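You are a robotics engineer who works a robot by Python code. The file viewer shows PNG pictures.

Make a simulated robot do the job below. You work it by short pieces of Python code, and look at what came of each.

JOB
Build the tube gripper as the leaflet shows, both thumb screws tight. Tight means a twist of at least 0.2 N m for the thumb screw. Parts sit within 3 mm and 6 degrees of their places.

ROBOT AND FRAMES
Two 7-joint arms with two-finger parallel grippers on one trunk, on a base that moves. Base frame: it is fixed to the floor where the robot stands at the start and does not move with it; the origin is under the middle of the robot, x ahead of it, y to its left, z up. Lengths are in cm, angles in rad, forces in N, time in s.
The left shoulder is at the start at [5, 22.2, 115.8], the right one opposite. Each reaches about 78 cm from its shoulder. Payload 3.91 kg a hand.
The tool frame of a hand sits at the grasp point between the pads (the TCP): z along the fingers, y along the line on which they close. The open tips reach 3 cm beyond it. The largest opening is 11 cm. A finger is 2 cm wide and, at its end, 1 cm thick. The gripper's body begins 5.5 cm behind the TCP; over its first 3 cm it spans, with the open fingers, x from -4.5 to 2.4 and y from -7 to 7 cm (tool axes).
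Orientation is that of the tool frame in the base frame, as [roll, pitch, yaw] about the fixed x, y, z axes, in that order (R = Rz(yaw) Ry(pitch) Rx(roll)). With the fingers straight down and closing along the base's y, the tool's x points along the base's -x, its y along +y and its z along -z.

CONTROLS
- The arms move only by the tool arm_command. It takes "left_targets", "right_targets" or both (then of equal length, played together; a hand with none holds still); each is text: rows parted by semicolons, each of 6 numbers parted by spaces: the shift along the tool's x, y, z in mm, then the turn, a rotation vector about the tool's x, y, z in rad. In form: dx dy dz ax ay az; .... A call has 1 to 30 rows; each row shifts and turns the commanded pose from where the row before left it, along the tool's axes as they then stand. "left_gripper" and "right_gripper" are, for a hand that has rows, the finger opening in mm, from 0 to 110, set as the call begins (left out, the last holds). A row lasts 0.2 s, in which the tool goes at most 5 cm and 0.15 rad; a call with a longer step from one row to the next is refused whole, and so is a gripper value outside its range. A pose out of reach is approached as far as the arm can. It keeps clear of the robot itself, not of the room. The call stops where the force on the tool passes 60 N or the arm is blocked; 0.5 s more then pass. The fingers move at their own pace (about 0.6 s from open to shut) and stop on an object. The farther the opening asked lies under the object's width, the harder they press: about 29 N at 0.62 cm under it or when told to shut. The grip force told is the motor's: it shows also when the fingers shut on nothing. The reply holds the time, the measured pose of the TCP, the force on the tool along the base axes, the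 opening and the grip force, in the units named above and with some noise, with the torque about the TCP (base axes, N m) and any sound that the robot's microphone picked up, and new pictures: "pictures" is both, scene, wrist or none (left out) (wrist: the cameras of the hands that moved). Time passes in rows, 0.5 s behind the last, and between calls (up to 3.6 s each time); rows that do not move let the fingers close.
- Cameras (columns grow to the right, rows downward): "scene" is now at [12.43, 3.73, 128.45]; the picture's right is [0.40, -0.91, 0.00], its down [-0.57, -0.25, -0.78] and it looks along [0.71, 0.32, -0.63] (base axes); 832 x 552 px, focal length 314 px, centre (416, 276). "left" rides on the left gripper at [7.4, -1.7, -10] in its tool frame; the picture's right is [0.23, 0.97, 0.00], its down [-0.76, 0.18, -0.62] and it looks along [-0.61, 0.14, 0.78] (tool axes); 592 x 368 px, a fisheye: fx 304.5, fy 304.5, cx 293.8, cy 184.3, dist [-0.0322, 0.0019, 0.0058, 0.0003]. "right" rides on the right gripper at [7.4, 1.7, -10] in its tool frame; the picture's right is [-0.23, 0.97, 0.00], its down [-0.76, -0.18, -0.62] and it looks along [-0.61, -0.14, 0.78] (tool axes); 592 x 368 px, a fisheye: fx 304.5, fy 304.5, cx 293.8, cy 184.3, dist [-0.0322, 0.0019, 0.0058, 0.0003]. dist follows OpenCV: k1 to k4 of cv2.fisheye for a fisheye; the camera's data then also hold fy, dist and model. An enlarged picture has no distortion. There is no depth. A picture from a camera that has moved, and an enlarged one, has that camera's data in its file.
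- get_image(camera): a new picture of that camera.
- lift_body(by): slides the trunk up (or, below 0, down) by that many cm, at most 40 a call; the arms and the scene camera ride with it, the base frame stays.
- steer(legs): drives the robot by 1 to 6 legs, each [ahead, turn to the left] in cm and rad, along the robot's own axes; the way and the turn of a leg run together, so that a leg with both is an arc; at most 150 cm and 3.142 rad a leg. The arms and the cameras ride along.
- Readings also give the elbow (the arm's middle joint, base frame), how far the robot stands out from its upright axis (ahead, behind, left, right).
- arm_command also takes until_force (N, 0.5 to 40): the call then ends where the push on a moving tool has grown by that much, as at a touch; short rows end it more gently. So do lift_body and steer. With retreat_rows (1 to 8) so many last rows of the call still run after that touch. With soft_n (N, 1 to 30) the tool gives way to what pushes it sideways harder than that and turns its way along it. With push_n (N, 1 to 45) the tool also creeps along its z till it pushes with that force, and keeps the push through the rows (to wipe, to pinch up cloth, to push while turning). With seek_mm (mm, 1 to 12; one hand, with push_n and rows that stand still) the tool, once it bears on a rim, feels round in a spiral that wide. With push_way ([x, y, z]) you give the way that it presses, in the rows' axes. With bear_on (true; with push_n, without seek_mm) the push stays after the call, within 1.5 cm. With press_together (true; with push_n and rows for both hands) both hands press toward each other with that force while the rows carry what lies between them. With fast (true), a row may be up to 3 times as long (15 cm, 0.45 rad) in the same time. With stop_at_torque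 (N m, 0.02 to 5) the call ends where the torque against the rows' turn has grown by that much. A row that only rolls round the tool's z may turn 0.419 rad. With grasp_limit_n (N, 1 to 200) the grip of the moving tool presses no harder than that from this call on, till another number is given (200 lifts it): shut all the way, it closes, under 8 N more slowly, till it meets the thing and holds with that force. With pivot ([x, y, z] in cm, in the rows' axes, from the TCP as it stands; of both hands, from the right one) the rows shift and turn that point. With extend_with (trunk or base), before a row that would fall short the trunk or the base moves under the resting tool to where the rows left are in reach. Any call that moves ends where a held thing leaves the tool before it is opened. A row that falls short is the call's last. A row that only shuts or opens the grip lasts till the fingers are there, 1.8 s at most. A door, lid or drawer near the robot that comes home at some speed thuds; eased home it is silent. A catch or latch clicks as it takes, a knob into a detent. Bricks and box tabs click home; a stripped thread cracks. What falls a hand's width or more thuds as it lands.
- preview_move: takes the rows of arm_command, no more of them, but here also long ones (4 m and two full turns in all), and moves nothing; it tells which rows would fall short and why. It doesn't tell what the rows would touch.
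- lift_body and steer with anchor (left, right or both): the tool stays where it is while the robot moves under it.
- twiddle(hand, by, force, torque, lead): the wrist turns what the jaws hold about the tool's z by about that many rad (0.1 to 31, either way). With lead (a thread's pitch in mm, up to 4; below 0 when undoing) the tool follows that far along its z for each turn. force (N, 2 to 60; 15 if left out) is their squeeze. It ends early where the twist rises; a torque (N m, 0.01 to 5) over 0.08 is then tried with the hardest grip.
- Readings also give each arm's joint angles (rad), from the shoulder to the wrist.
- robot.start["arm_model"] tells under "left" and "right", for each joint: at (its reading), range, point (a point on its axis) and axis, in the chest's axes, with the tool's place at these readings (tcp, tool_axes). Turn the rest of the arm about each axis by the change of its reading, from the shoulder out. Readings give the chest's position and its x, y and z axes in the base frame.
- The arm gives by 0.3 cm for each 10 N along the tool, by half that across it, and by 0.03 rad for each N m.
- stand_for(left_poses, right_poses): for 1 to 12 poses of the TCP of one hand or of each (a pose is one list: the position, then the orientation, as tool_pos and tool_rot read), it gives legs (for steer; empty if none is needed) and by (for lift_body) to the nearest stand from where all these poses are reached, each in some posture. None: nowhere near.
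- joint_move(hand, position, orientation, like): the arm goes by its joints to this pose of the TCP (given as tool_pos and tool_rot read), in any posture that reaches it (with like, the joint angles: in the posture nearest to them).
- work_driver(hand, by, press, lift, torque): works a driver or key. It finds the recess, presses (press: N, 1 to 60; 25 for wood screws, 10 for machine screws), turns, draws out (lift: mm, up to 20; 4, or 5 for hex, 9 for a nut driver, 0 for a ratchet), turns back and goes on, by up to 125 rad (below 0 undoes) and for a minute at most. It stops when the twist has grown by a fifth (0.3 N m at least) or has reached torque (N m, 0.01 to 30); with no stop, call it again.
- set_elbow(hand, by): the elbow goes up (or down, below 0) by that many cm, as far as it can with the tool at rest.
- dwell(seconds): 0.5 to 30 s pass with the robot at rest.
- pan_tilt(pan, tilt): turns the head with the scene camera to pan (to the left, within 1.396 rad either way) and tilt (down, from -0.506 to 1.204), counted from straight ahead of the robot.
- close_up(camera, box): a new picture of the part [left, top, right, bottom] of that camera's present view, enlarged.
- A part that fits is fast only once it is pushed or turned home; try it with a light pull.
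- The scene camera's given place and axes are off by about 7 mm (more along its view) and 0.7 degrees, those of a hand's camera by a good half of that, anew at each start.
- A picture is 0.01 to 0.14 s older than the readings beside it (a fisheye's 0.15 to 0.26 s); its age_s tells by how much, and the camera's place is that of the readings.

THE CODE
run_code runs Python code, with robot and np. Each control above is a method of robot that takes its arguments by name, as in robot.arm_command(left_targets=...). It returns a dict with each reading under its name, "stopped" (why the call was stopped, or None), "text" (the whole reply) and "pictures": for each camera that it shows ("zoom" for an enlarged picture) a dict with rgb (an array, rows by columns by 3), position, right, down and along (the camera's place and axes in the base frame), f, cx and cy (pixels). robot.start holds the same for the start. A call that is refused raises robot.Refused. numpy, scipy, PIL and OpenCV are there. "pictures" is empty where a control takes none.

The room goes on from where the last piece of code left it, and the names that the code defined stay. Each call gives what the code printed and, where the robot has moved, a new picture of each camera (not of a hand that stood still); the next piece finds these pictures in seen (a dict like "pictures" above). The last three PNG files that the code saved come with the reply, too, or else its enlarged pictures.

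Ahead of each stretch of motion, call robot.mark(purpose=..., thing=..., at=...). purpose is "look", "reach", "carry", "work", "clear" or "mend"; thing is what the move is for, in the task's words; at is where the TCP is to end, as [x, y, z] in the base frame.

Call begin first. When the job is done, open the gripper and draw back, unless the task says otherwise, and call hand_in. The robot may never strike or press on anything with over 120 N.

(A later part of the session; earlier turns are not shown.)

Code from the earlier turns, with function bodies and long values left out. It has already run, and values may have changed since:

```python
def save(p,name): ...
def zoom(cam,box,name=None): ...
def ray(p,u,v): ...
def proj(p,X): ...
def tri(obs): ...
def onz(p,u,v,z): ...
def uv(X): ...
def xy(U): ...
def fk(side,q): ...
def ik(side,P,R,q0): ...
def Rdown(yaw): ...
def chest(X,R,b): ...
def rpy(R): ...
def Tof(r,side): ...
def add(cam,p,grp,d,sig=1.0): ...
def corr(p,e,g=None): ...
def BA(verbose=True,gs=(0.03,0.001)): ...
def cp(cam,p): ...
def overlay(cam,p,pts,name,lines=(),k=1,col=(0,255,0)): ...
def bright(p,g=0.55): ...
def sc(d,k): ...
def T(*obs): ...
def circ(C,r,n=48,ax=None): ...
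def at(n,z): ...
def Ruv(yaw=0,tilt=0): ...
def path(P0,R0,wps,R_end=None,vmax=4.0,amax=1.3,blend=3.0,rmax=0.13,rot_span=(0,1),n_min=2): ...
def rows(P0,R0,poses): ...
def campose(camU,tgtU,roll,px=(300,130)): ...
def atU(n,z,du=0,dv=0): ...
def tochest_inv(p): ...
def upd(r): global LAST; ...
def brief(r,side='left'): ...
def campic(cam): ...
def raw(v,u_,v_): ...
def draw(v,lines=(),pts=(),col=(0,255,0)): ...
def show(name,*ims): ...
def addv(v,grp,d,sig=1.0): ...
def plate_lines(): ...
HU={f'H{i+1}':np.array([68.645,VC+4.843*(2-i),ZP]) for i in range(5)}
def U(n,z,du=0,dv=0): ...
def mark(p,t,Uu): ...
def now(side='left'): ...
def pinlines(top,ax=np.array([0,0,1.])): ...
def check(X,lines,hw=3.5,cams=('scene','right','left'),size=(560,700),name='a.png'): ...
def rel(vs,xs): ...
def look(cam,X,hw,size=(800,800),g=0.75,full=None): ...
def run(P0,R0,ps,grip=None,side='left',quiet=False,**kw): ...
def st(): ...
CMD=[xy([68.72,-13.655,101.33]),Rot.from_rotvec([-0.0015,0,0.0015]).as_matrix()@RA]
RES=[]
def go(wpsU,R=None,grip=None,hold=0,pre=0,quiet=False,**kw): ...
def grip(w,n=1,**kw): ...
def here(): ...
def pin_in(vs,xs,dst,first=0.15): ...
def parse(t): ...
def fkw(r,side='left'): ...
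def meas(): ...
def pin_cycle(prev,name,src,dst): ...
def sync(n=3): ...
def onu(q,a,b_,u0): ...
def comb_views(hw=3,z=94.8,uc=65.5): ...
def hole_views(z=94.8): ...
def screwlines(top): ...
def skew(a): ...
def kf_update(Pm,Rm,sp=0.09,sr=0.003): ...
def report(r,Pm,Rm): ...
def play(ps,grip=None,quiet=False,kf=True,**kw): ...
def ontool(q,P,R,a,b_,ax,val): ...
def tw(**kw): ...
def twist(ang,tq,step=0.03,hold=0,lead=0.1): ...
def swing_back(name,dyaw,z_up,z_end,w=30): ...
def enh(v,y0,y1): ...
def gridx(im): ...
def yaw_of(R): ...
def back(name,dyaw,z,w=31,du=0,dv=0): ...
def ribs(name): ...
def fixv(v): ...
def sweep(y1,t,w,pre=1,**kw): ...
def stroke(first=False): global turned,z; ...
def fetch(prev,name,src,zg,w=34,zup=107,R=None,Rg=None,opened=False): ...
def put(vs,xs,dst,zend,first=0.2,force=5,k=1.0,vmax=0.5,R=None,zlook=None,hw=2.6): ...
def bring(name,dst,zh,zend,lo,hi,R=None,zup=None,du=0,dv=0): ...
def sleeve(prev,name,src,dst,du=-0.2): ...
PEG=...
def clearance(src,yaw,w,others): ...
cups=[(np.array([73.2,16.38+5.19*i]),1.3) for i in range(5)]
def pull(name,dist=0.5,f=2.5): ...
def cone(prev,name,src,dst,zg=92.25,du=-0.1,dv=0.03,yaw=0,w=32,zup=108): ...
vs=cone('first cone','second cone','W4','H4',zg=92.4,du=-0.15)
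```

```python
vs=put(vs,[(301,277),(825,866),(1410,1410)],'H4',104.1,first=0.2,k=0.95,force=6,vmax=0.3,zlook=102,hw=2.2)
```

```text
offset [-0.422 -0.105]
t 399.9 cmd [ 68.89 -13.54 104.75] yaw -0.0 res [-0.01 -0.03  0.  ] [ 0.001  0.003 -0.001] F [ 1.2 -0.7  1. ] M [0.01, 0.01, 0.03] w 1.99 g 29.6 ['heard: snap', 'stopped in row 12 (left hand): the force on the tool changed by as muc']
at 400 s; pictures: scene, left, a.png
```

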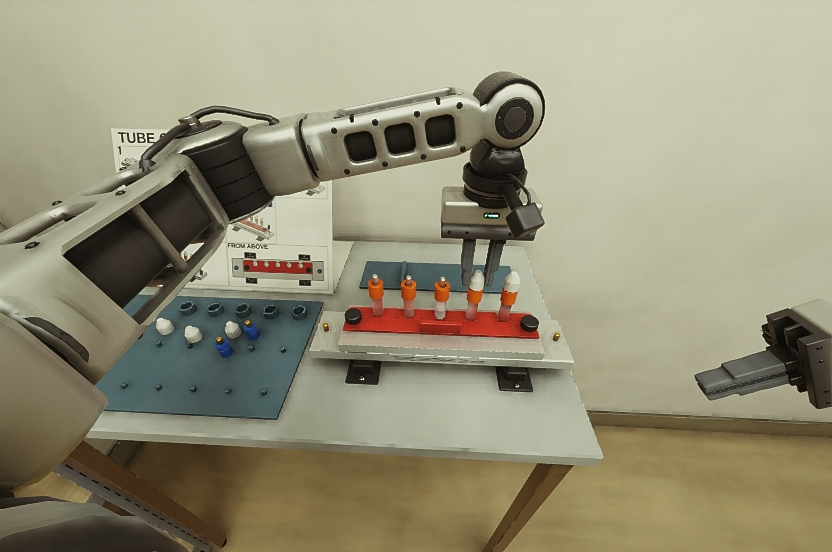

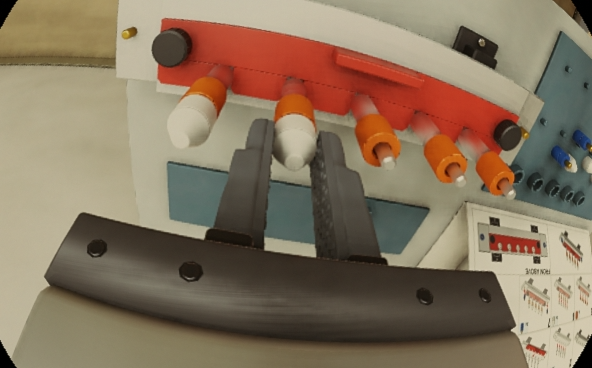

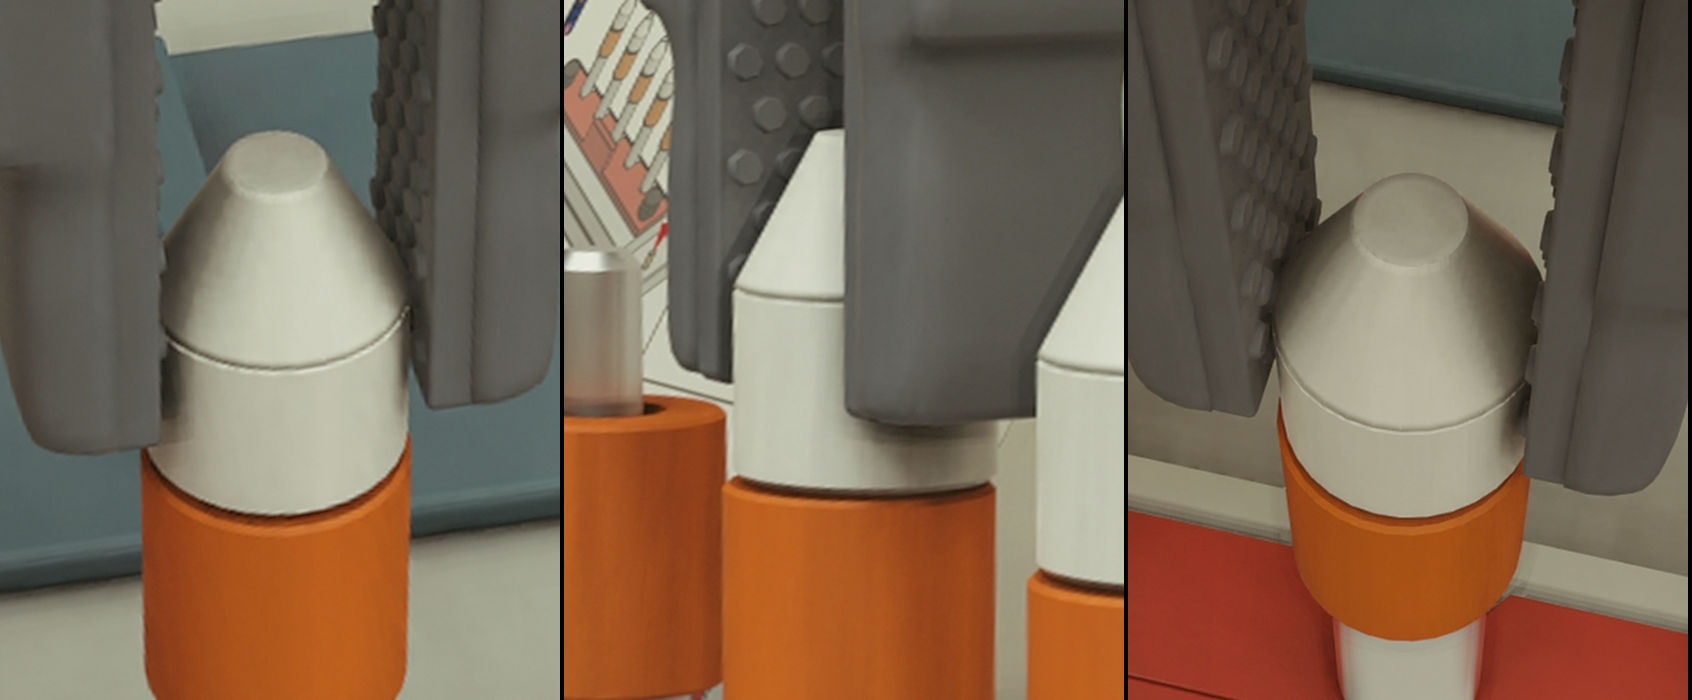

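```python
oth=[(HU[n],1.05 if n[0]=='W' else 0.87) for n in ('W2','B2','B1')]+cups
for yd in (-65,-60,-55,-50,-45,-40,25,30,35,40,45,50):
    print(yd,round(clearance('W3',np.radians(yd),3.0,oth),2),round(clearance('W3',np.radians(yd),3.0,[(p_,0.36) for p_ in PEG]),2))
```

```text
-65 0.52 0.5
-60 0.44 0.7
-55 0.42 0.89
-50 0.47 1.06
-45 0.34 1.21
-40 0.15 1.34
25 0.06 0.98
30 0.22 0.8
35 0.42 0.6
40 0.64 0.39
45 0.85 0.17
50 1.04 -0.01
at 400 s; pictures: none, as the robot has not moved
```

```python
R3=Ruv(np.radians(38))
p=here(); mark('clear','second cone',[p[0],p[1],108]); grip(30)
mark('reach','third cone',U('W3',92.3))
go([[p[0],p[1],108],[p[0]-0.5,7.5,108],U('W3',102),U('W3',96.3)],R=R3,blend=[1.8,5,4],vmax=4.6,amax=0.6,rot_span=(0.2,0.8),hold=1)
def foot(P,R,w,z):
    return [[P+R@np.array([a,s*b_,0])+np.array([0,0,z-P[2]]) for a,b_ in ((1.1,w/2),(1.1,w/2+1.05),(-1.1,w/2+1.05),(-1.1,w/2),(1.1,w/2))] for s in (1,-1)]
Pm,Rm=meas()
va=look('scene',xy(U('W3',90)),5,(800,700)); vb=look('left',xy(U('W3',90)),5,(800,700))
L=foot(Pm,Rm,3.0,88.65)+[circ(np.r_[Pm[:2],91.35],0.42)]
show('a.png',draw(va,L),draw(vb,L))
```

```text
t 400.6 cmd [ 68.89 -13.54 104.75] yaw 0.0 res [-0.02  0.17 -0.06] [0.001 0.002 0.   ] F [ 0.2 -0.2  0.2] M [-0.01, -0.02, 0.04] w 3.0 g 0.0 []
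t 404.8 cmd [68.37 26.13 96.3 ] yaw 37.6 res [-0.01 -0.05  0.11] [-0.001  0.001 -0.007] F [-0.7 -0.3 -0.3] M [0.03, 0.0, 0.01] w 3.0 g 0.1 []
at 405 s; pictures: scene, left, a.png
```

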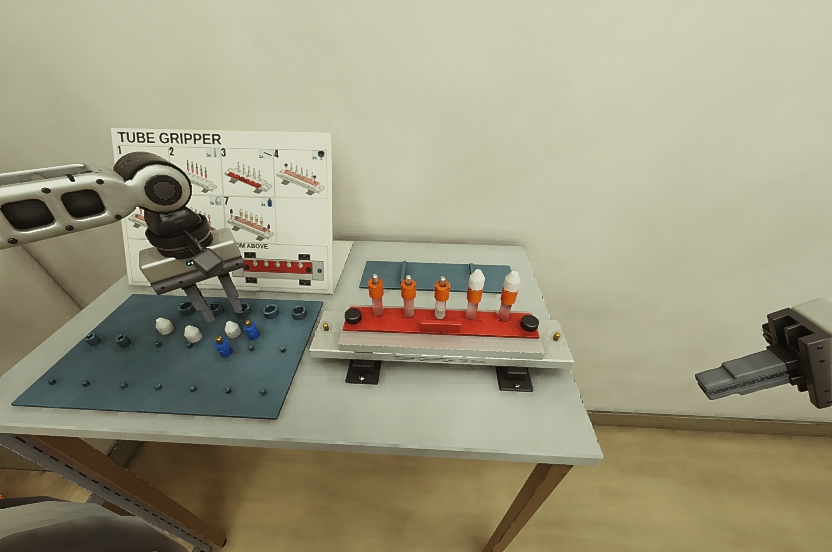

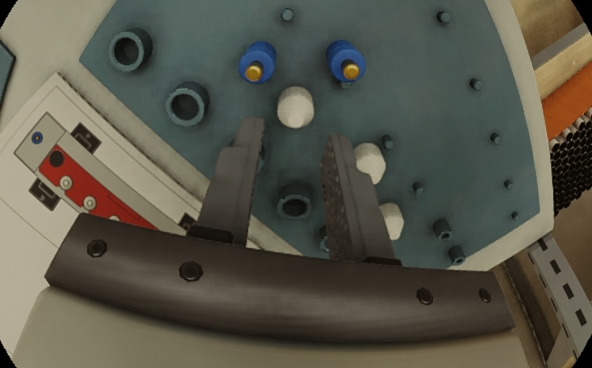

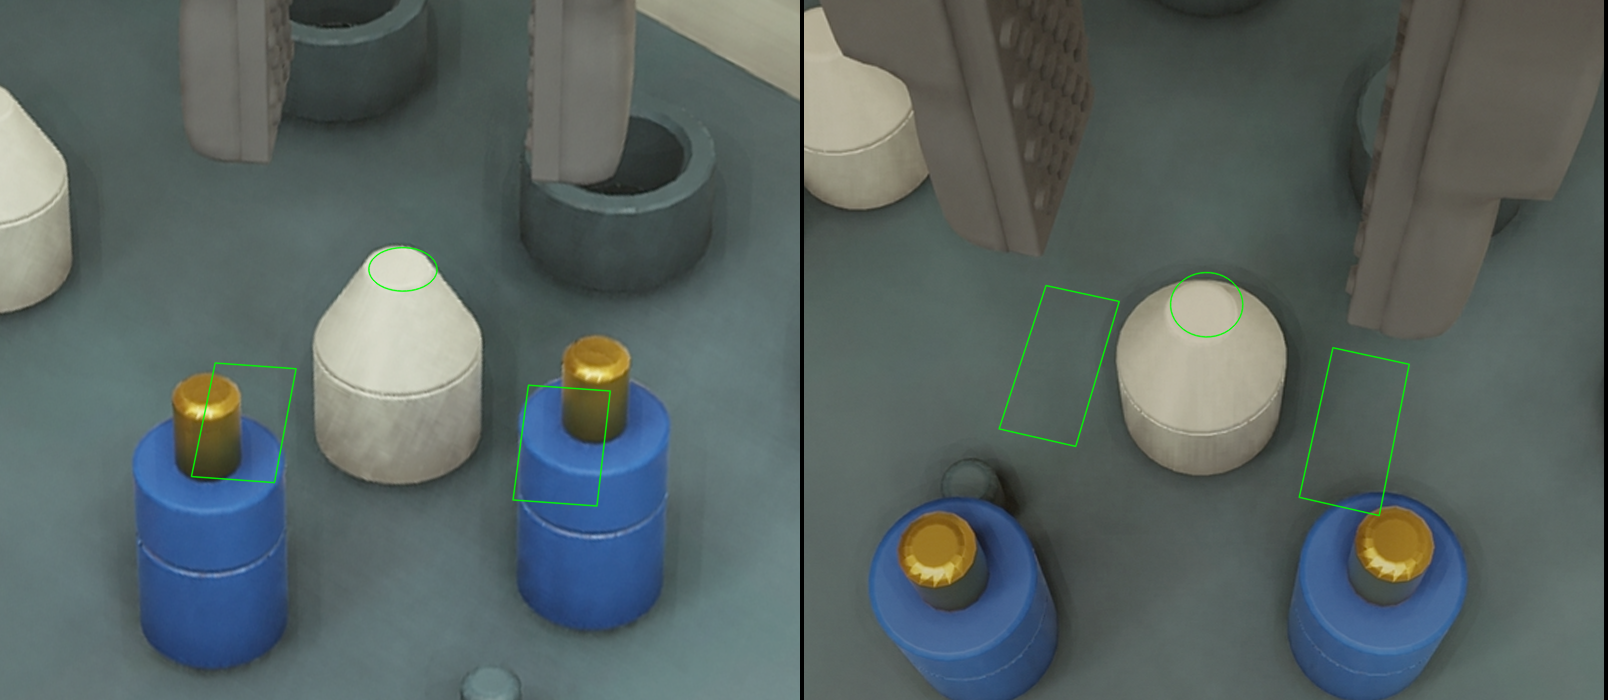

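```python
go([U('W3',92.25,-0.03,0.04)],R=R3,vmax=1.3,amax=0.5)
def carry_cone(name,src,dst,yaw=0):
    g=here()+0.6*RES[-1][1]; ex=np.array([np.cos(np.radians(yaw)),np.sin(np.radians(yaw))]); off=(g[:2]-HU[src][:2])@ex
    bring(name+' onto its pin',dst,g[2]+14.5,g[2]+12.5,1.7,2.2,du=off+0.03,dv=0.06)
    return check(xy(U(dst,103)),[circ(xy(U(dst,102.5)),0.28)],hw=2.2)
vs=carry_cone('third cone','W3','H3',38)
```

```text
t 406.5 cmd [68.34 26.17 92.25] yaw 38.1 res [ 0.01  0.04 -0.02] [-0.002  0.001  0.002] F [-0.  -0.1  0.3] M [0.01, 0.02, 0.02] w 3.0 g 0.1 []
t 407.0 cmd [68.34 26.18 92.24] yaw 38.1 res [ 0.02  0.03 -0.02] [-0.002  0.001  0.002] F [ 0.6 -1.1  0. ] M [0.06, 0.01, 0.0] w 2.0 g 29.0 []
t 411.1 cmd [ 68.7   -8.75 106.73] yaw -0.2 res [ 0.08 -0.04 -0.12] [ 0.005  0.004 -0.003] F [0.7 0.7 0.3] M [-0.01, 0.0, 0.01] w 1.99 g 28.7 []
at 411 s; pictures: scene, left, a.png
```

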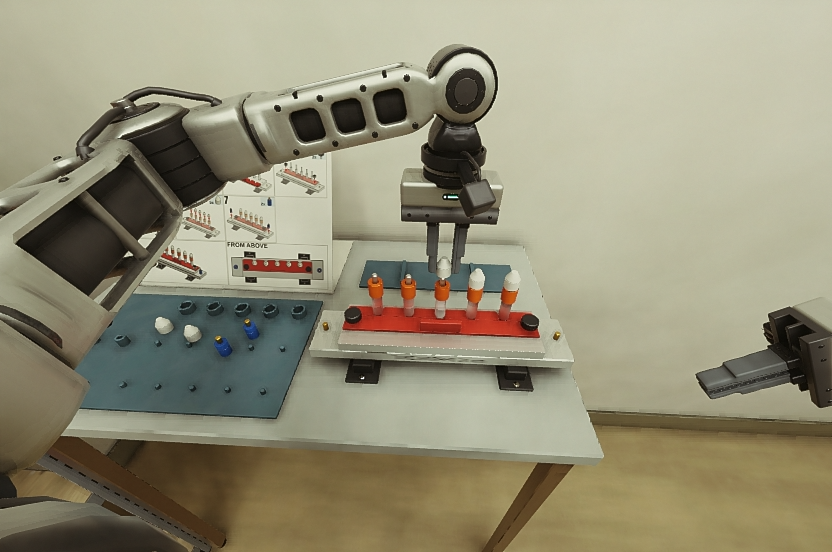

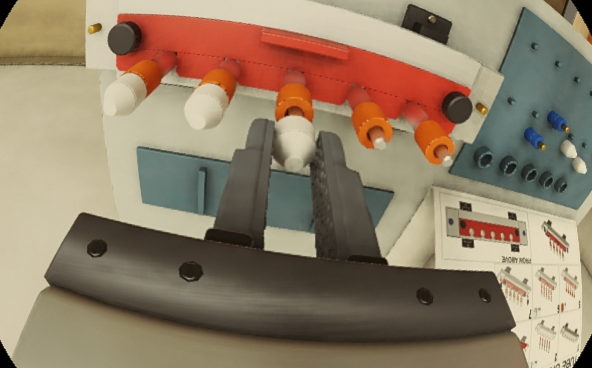

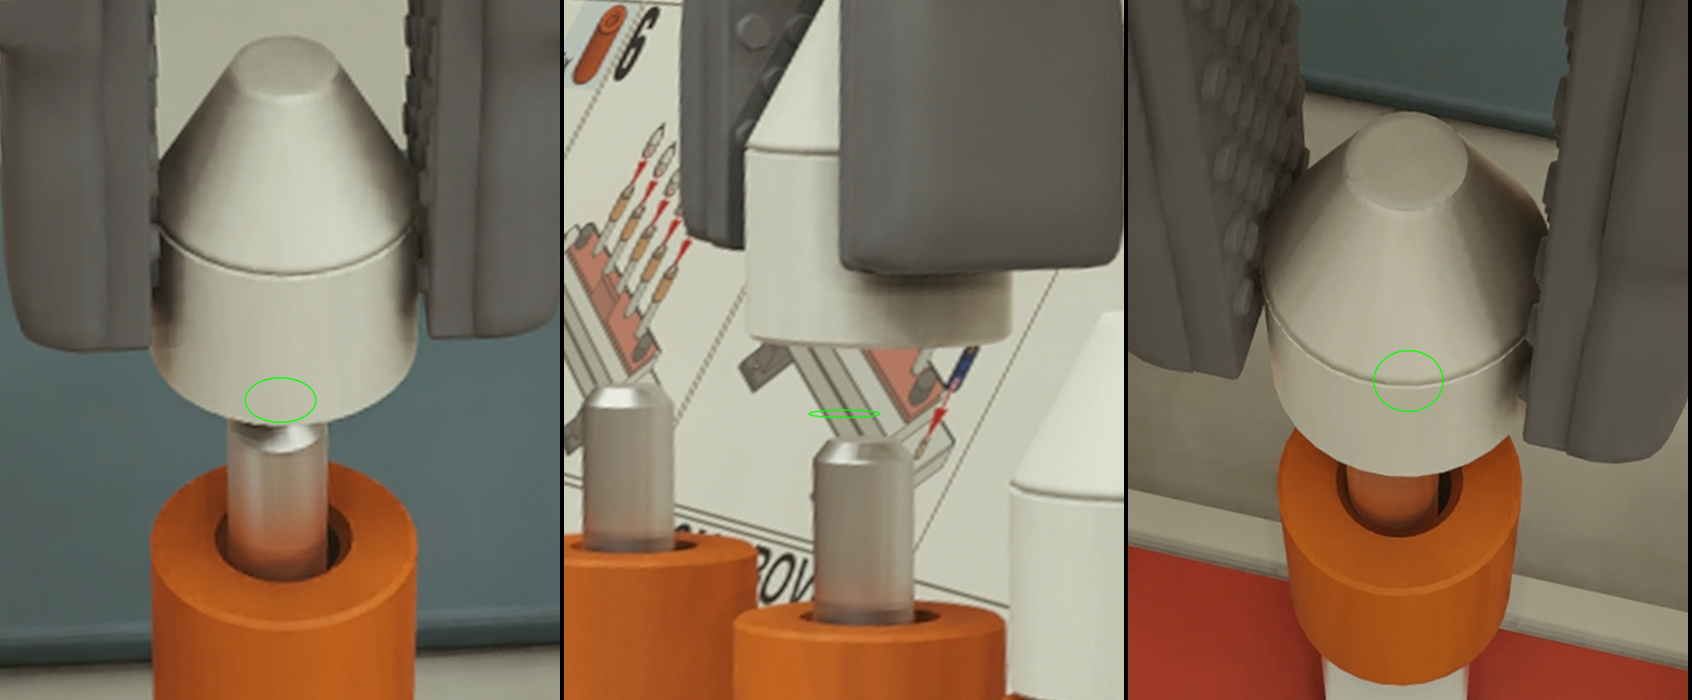

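```python
vs=put(vs,[(284,278),(879,863),(1403,1393)],'H3',104.0,first=0.35,k=0.9,force=6,vmax=0.3,zlook=102,hw=2.2)
show('b.png',*[draw(v) for v in vs])
assert 'snap' in LAST['text']
fetch('third cone','fourth cone','W2',92.3,w=32,zup=108)
vs=carry_cone('fourth cone','W2','H2')
```

```text
offset [ 0.113 -0.054]
t 413.7 cmd [ 68.61  -8.71 104.71] yaw -0.1 res [ 0.13 -0.04  0.  ] [ 0.003  0.    -0.002] F [ 0.3 -0.7  0.5] M [0.01, 0.02, 0.0] w 1.99 g 28.7 ['heard: snap', 'stopped in row 10 (left hand): the force on the tool changed by as muc']
t 414.3 cmd [ 68.61  -8.71 104.71] yaw -0.2 res [ 0.12 -0.06 -0.02] [ 0.004  0.    -0.003] F [ 0.6 -0.7  0. ] M [0.0, -0.02, 0.0] w 3.19 g 0.0 []
t 418.6 cmd [67.05 32.26 92.3 ] yaw -0.2 res [-0.07  0.06  0.11] [ 0.003 -0.    -0.003] F [ 0.2 -0.2  0.5] M [-0.01, -0.04, 0.01] w 3.19 g 0.1 []
t 419.1 cmd [67.03 32.28 92.37] yaw -0.1 res [-0.08  0.09  0.04] [-0.007 -0.003 -0.002] F [-1.1  0.8  0.5] M [0.01, -0.01, 0.01] w 1.95 g 28.4 []
t 423.2 cmd [ 68.61  -3.91 106.94] yaw -0.1 res [-0.07  0.02  0.06] [-0.001 -0.    -0.002] F [ 0.5  0.5 -0.7] M [-0.03, -0.01, -0.02] w 1.95 g 29.3 []
at 423 s; pictures: scene, left, b.png, a.png
```

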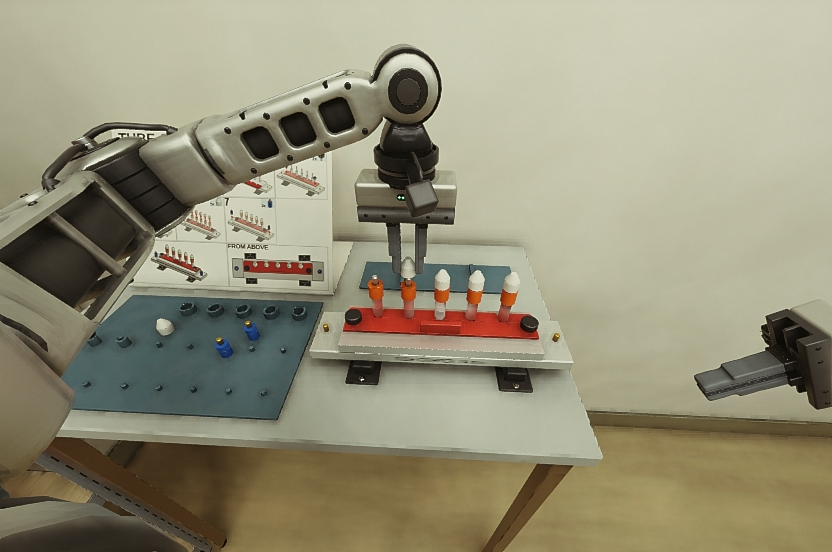

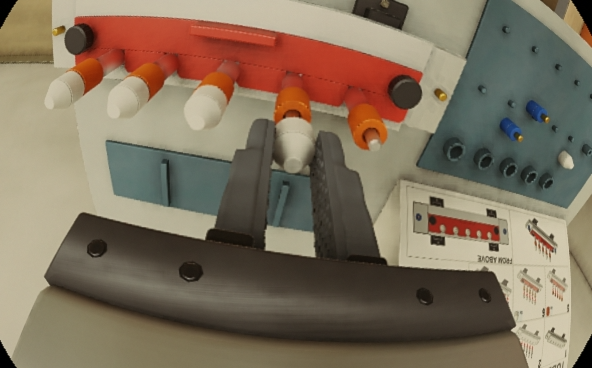

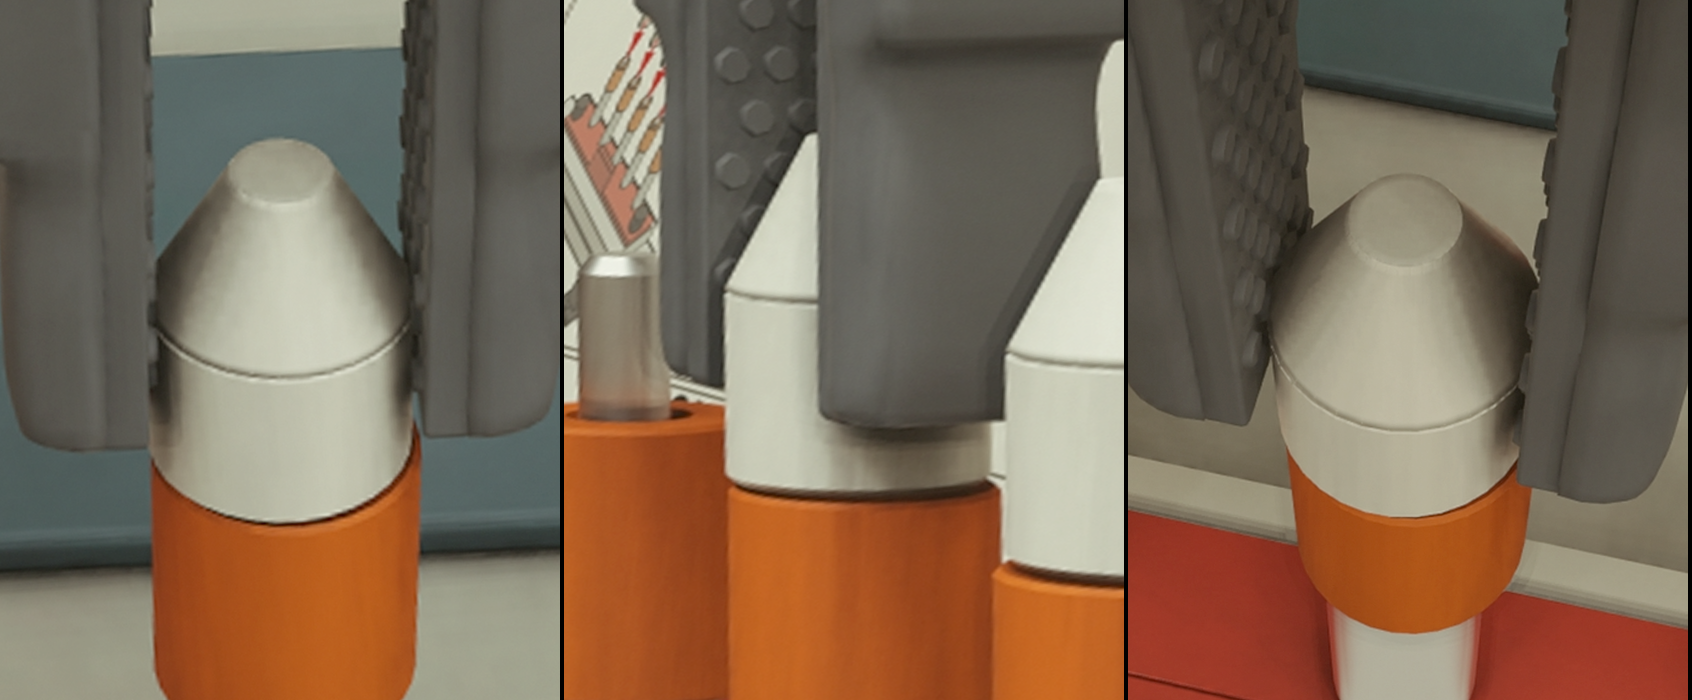

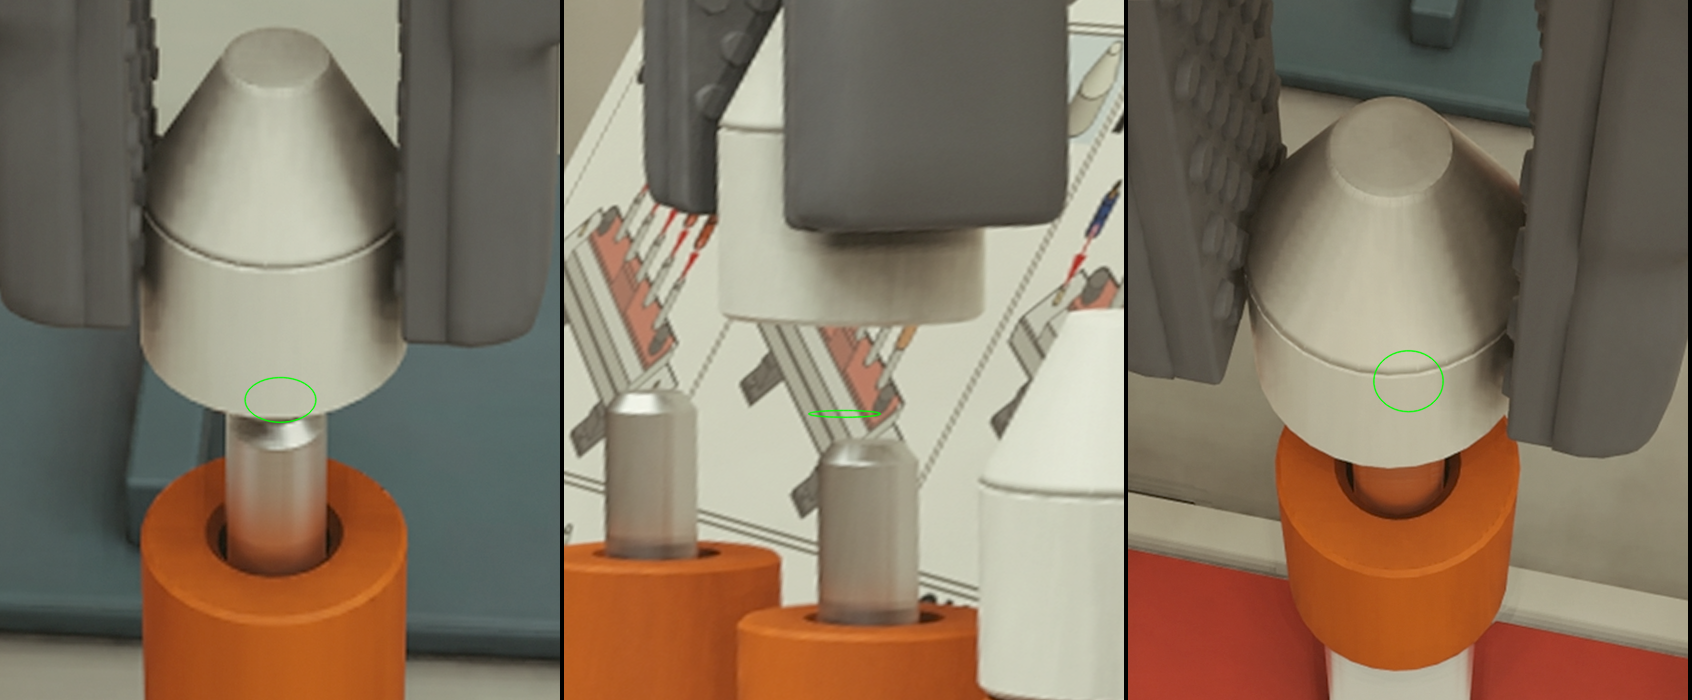

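```python
vs=put(vs,[(273,276),(852,868),(1386,1399)],'H2',104.1,first=0.45,k=0.9,force=6,vmax=0.3,zlook=102,hw=2.2)
show('b.png',*[draw(v) for v in vs])
assert 'snap' in LAST['text']
fetch('fourth cone','fifth cone','W1',92.25,w=32,zup=108)
vs=carry_cone('fifth cone','W1','H1')
```

```text
offset [-0.123  0.045]
t 425.9 cmd [ 68.7   -3.94 104.78] yaw -0.1 res [-0.   -0.08  0.  ] [-0.002 -0.001 -0.002] F [-0.1  1.1  1.3] M [0.04, -0.01, -0.01] w 1.95 g 28.3 ['heard: snap', 'stopped in row 11 (left hand): the force on the tool changed by as muc']
t 426.5 cmd [ 68.7   -3.94 104.78] yaw -0.1 res [ 0.04 -0.09 -0.04] [-0.002 -0.001 -0.002] F [0.2 0.3 0.1] M [-0.02, 0.02, 0.01] w 3.2 g 0.2 []
t 430.8 cmd [68.43 38.19 92.25] yaw -0.1 res [-0.18  0.03 -0.17] [-0.002 -0.001 -0.002] F [ 0.3 -0.2 -1. ] M [-0.01, -0.04, 0.0] w 3.2 g 0.0 []
t 431.3 cmd [68.35 38.19 92.16] yaw -0.1 res [-0.09  0.03 -0.09] [-0.    -0.001 -0.003] F [ 0.6  0.2 -0.5] M [-0.02, 0.02, 0.02] w 1.94 g 29.5 []
t 435.6 cmd [ 68.48   0.94 106.56] yaw -0.1 res [-0.07  0.    0.16] [-0.002 -0.001 -0.002] F [ 0.2 -0.   0. ] M [-0.01, -0.03, -0.01] w 1.94 g 29.3 []
at 436 s; pictures: scene, left, b.png, a.png
```

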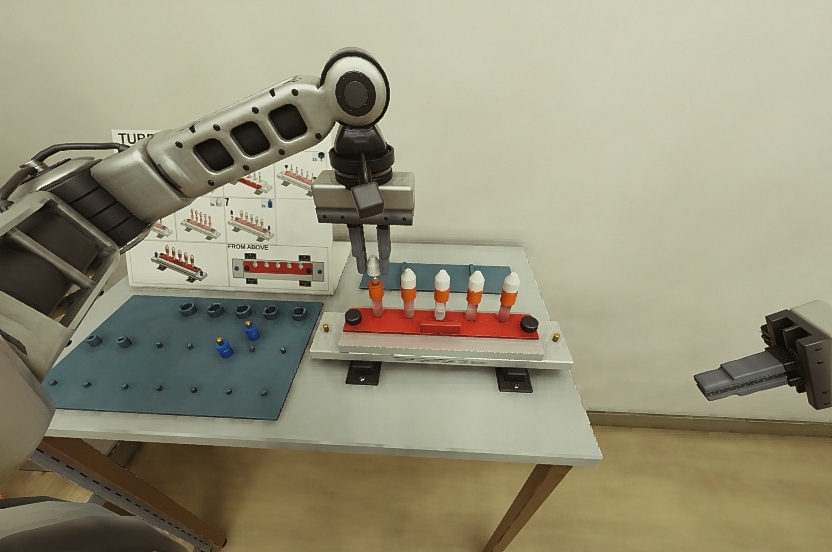

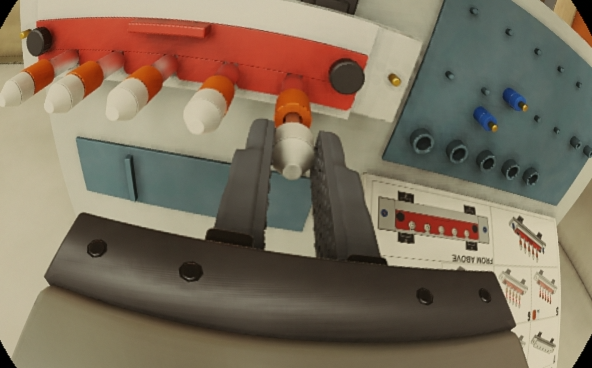

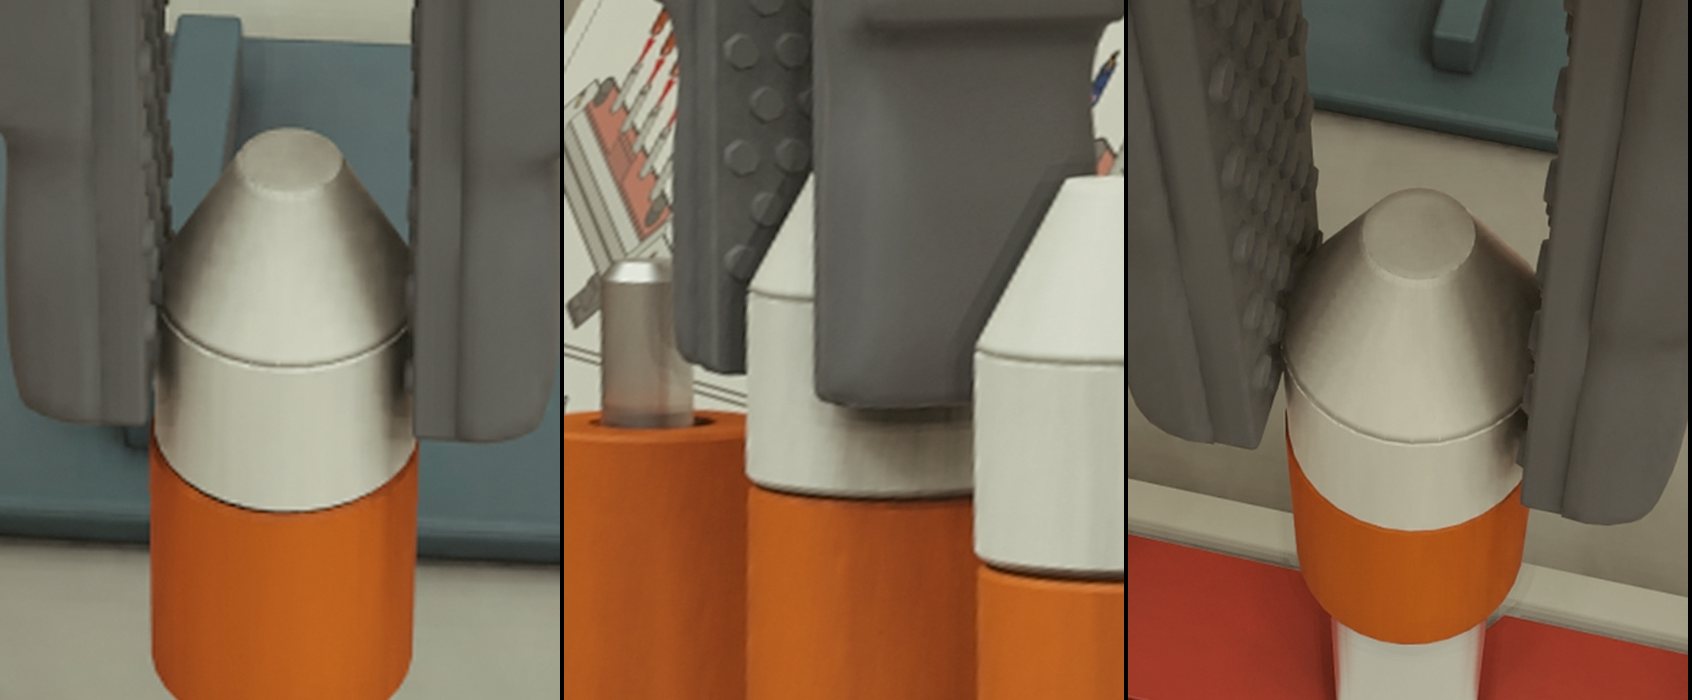

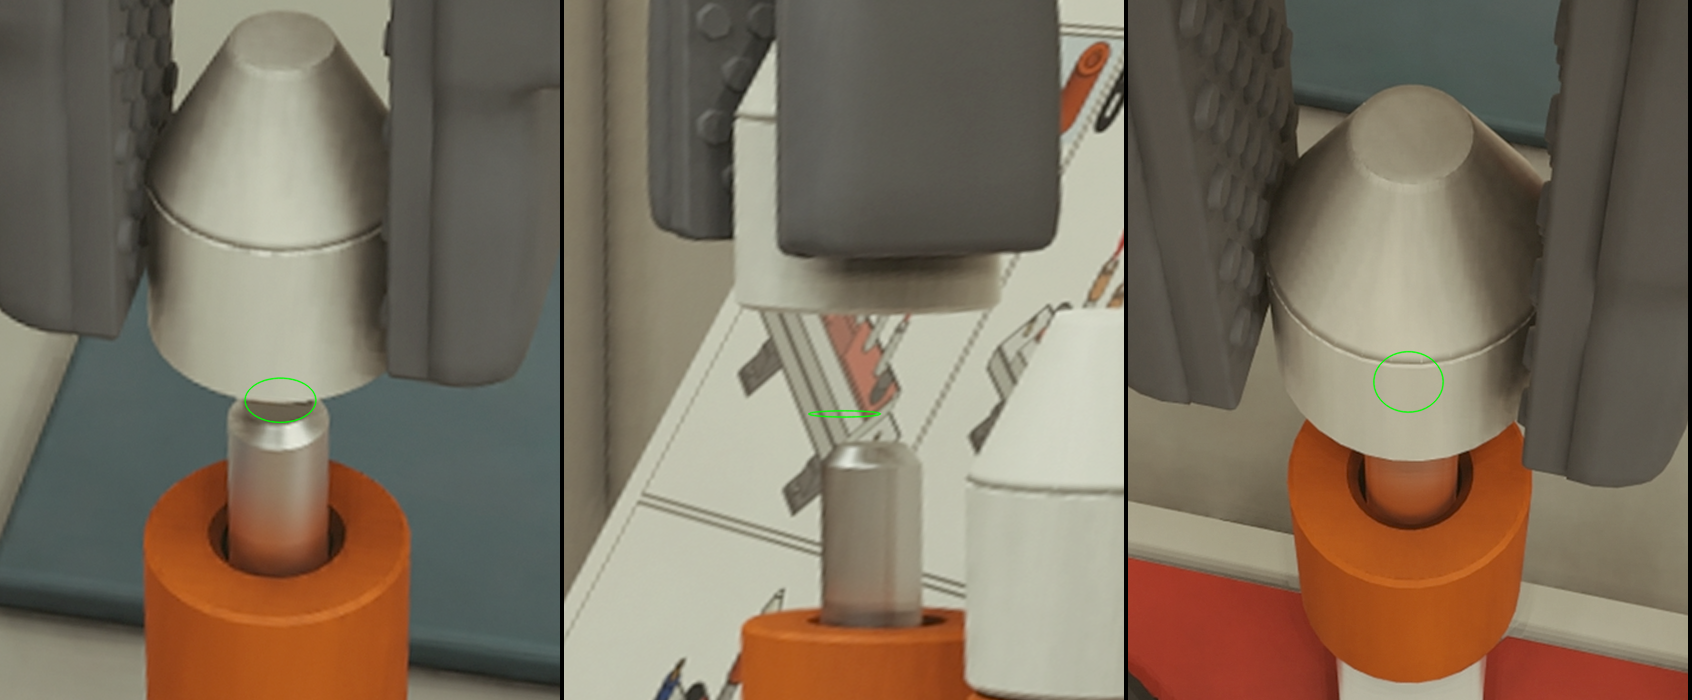

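```python
vs=put(vs,[(280,278),(868,872),(1411,1411)],'H1',103.7,first=0.5,k=0.9,force=6,vmax=0.3,zlook=102,hw=2.2)
show('b.png',*[draw(v) for v in vs])
assert 'snap' in LAST['text']
RF=Ruv(np.radians(-60))
p=here(); mark('clear','fifth cone',[p[0],p[1],108]); grip(32)
mark('reach','first blue fitting',U('B2',92.75))
go([[p[0],p[1],108.3],[p[0]-0.3,8,108.3],U('B2',103),U('B2',92.75)],R=RF,blend=[1.6,4,4],vmax=3.5,amax=0.6,rot_span=(0.18,0.72),rmax=0.145)
assert not LAST['stopped'] and np.abs(RES[-1][1][:2]).max()<0.35
def carry_fit(name,src,dst,R,yaw,front):
    g=here()+0.6*RES[-1][1]; ex=np.array([np.cos(np.radians(yaw)),np.sin(np.radians(yaw))]); off=((g[:2]-HU[src][:2])@ex)*ex
    grip(0,kf=False); G=here(); assert 1.55<LAST['left_grip_width']<2.0
    t=U(dst,g[2]+5.95,*off); mark('carry',name+' onto its stud',U(dst,g[2]+4.1))
    mid=[[63,8,102.3],[63,t[1]+1,102]] if front else []
    go([[G[0],G[1],100.5]]+mid+[[t[0],t[1],t[2]+2],t],R=R,blend=[3]+([5,3] if front else [])+[1.4],vmax=4.2,amax=0.5,hold=1)
    return check(xy(U(dst,94.3)),[circ(xy(U(dst,93.95)),0.3),circ(xy(U(dst,92.75)),0.38)],hw=2.2)
vs=carry_fit('first blue fitting','B2','studR',RF,-60,True)
```

```text
offset [-0.04  -0.017]
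t 438.3 cmd [ 68.5    0.95 104.57] yaw -0.1 res [-0.01  0.04  0.  ] [-0.002 -0.001 -0.002] F [-0.9 -0.1  1.8] M [-0.01, 0.0, -0.01] w 1.94 g 29.7 ['heard: snap', 'stopped in row 11 (left hand): the force on the tool changed by as muc']
t 438.8 cmd [ 68.5    0.95 104.57] yaw -0.1 res [-0.04  0.1  -0.18] [-0.001 -0.001 -0.001] F [-0.3  0.2  0.9] M [0.04, -0.01, 0.01] w 3.25 g 0.1 []
t 443.0 cmd [67.99 22.52 92.75] yaw -60.1 res [-0.04  0.08  0.04] [-0.004  0.002 -0.002] F [ 0.8  0.3 -0.9] M [0.02, -0.01, 0.04] w 3.25 g 0.0 []
t 443.6 cmd [67.98 22.53 92.76] yaw -60.1 res [-0.02  0.05  0.02] [-0.004  0.001 -0.002] F [ 0.2  0.2 -0.4] M [0.0, -0.03, 0.01] w 1.67 g 28.3 []
t 448.6 cmd [ 66.61 -26.55  98.73] yaw -60.1 res [ 0.17  0.01 -0.02] [-0.004  0.001 -0.003] F [-0.1 -0.1 -1.1] M [0.0, 0.0, 0.0] w 1.67 g 29.3 []
at 449 s; pictures: scene, left, b.png, a.png
```

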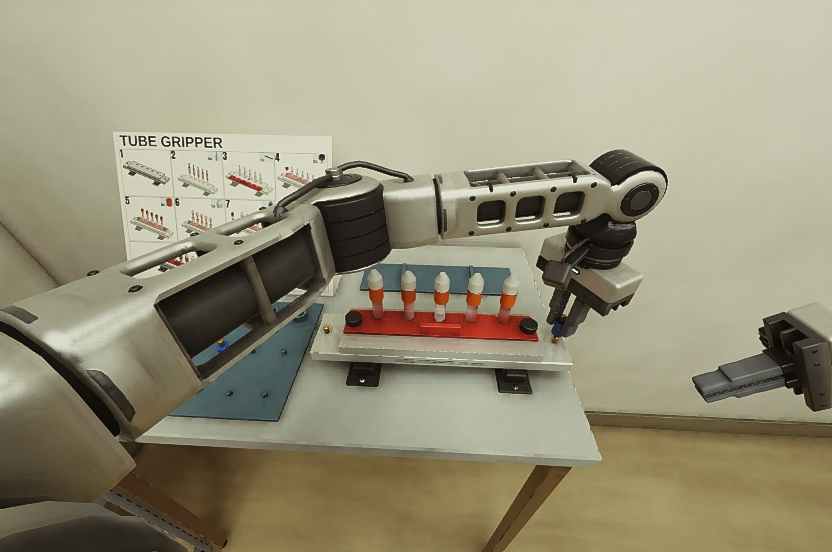

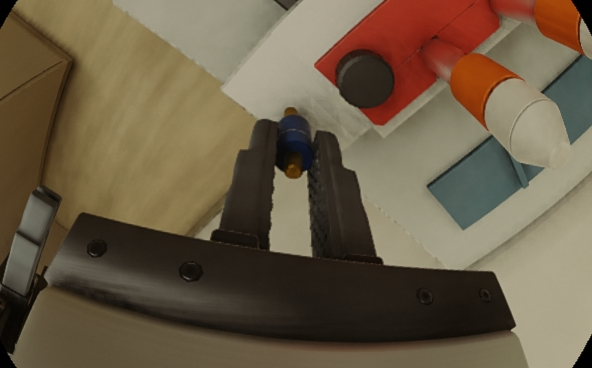

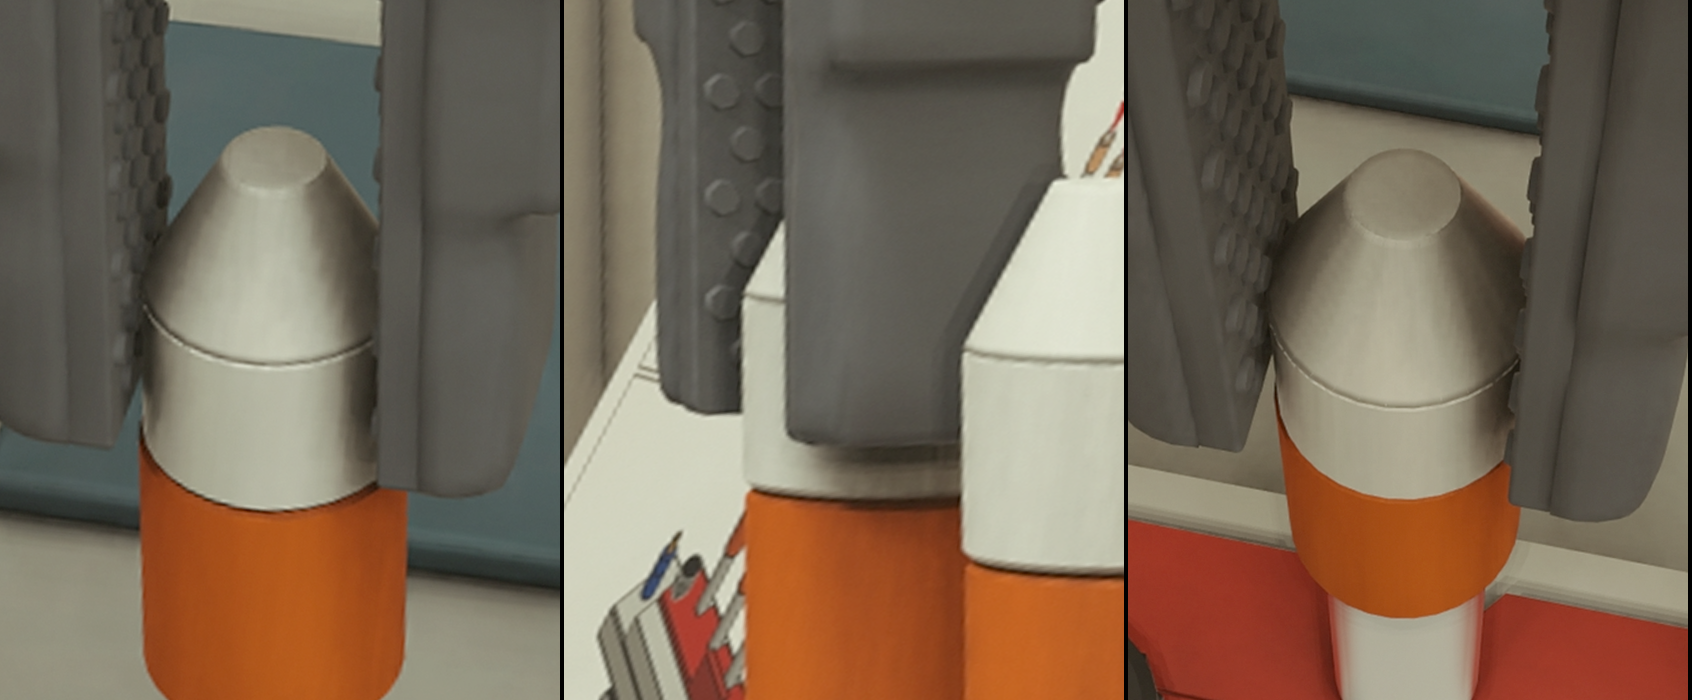

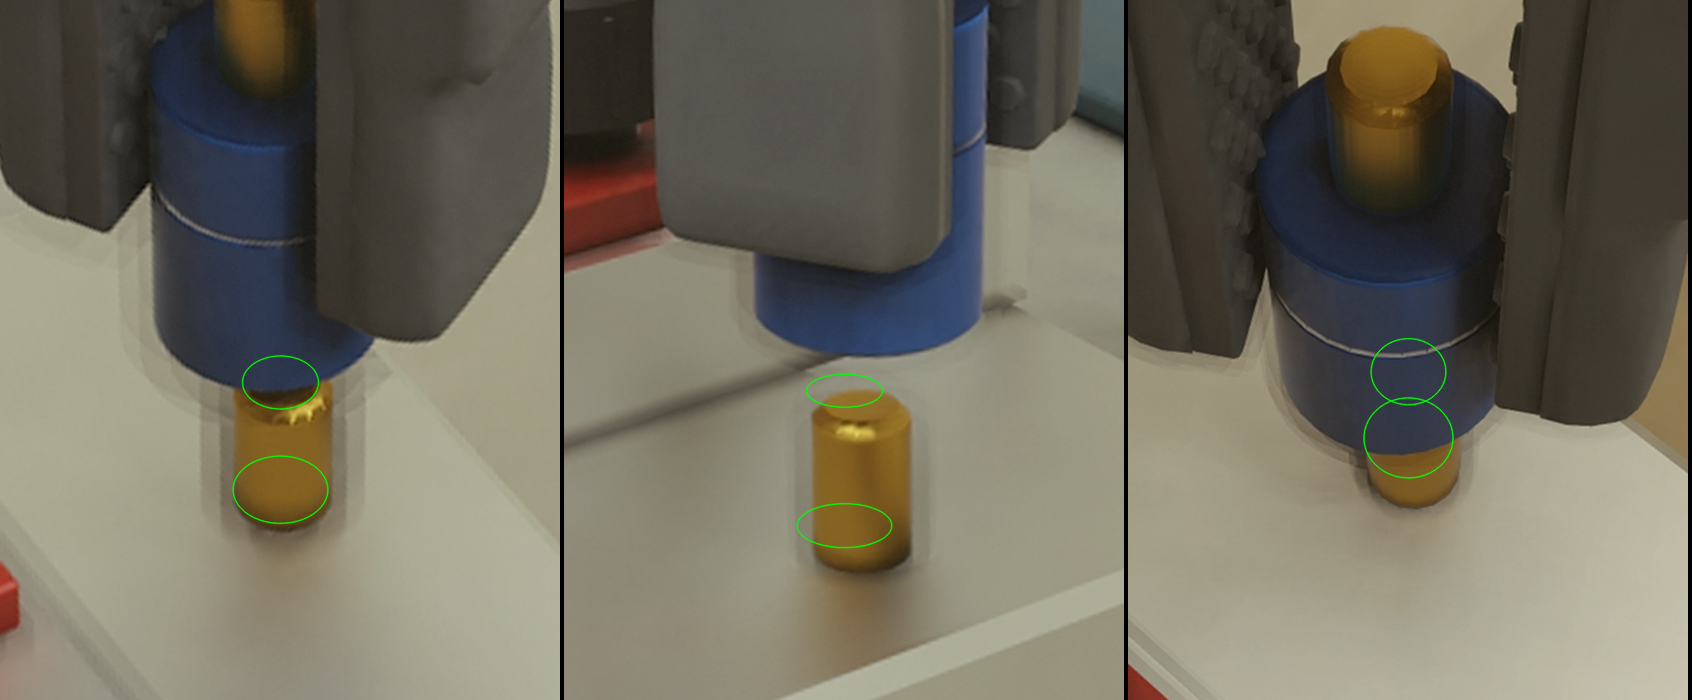

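```python
vs=put(vs,[(268,283),(869,861),(1391,1413)],'studR',96.2,first=0.3,k=0.9,force=6,vmax=0.3,zlook=94,hw=2.2,R=RF)
```

```text
offset [0.141 0.073]
t 451.2 cmd [ 66.54 -26.61  96.83] yaw -60.2 res [ 0.11 -0.09  0.  ] [-0.001 -0.001 -0.004] F [0.2 1.  1.1] M [0.03, -0.05, -0.01] w 1.67 g 28.8 ['heard: snap', 'stopped in row 11 (left hand): the force on the tool changed by as muc']
at 451 s; pictures: scene, left, a.png
```

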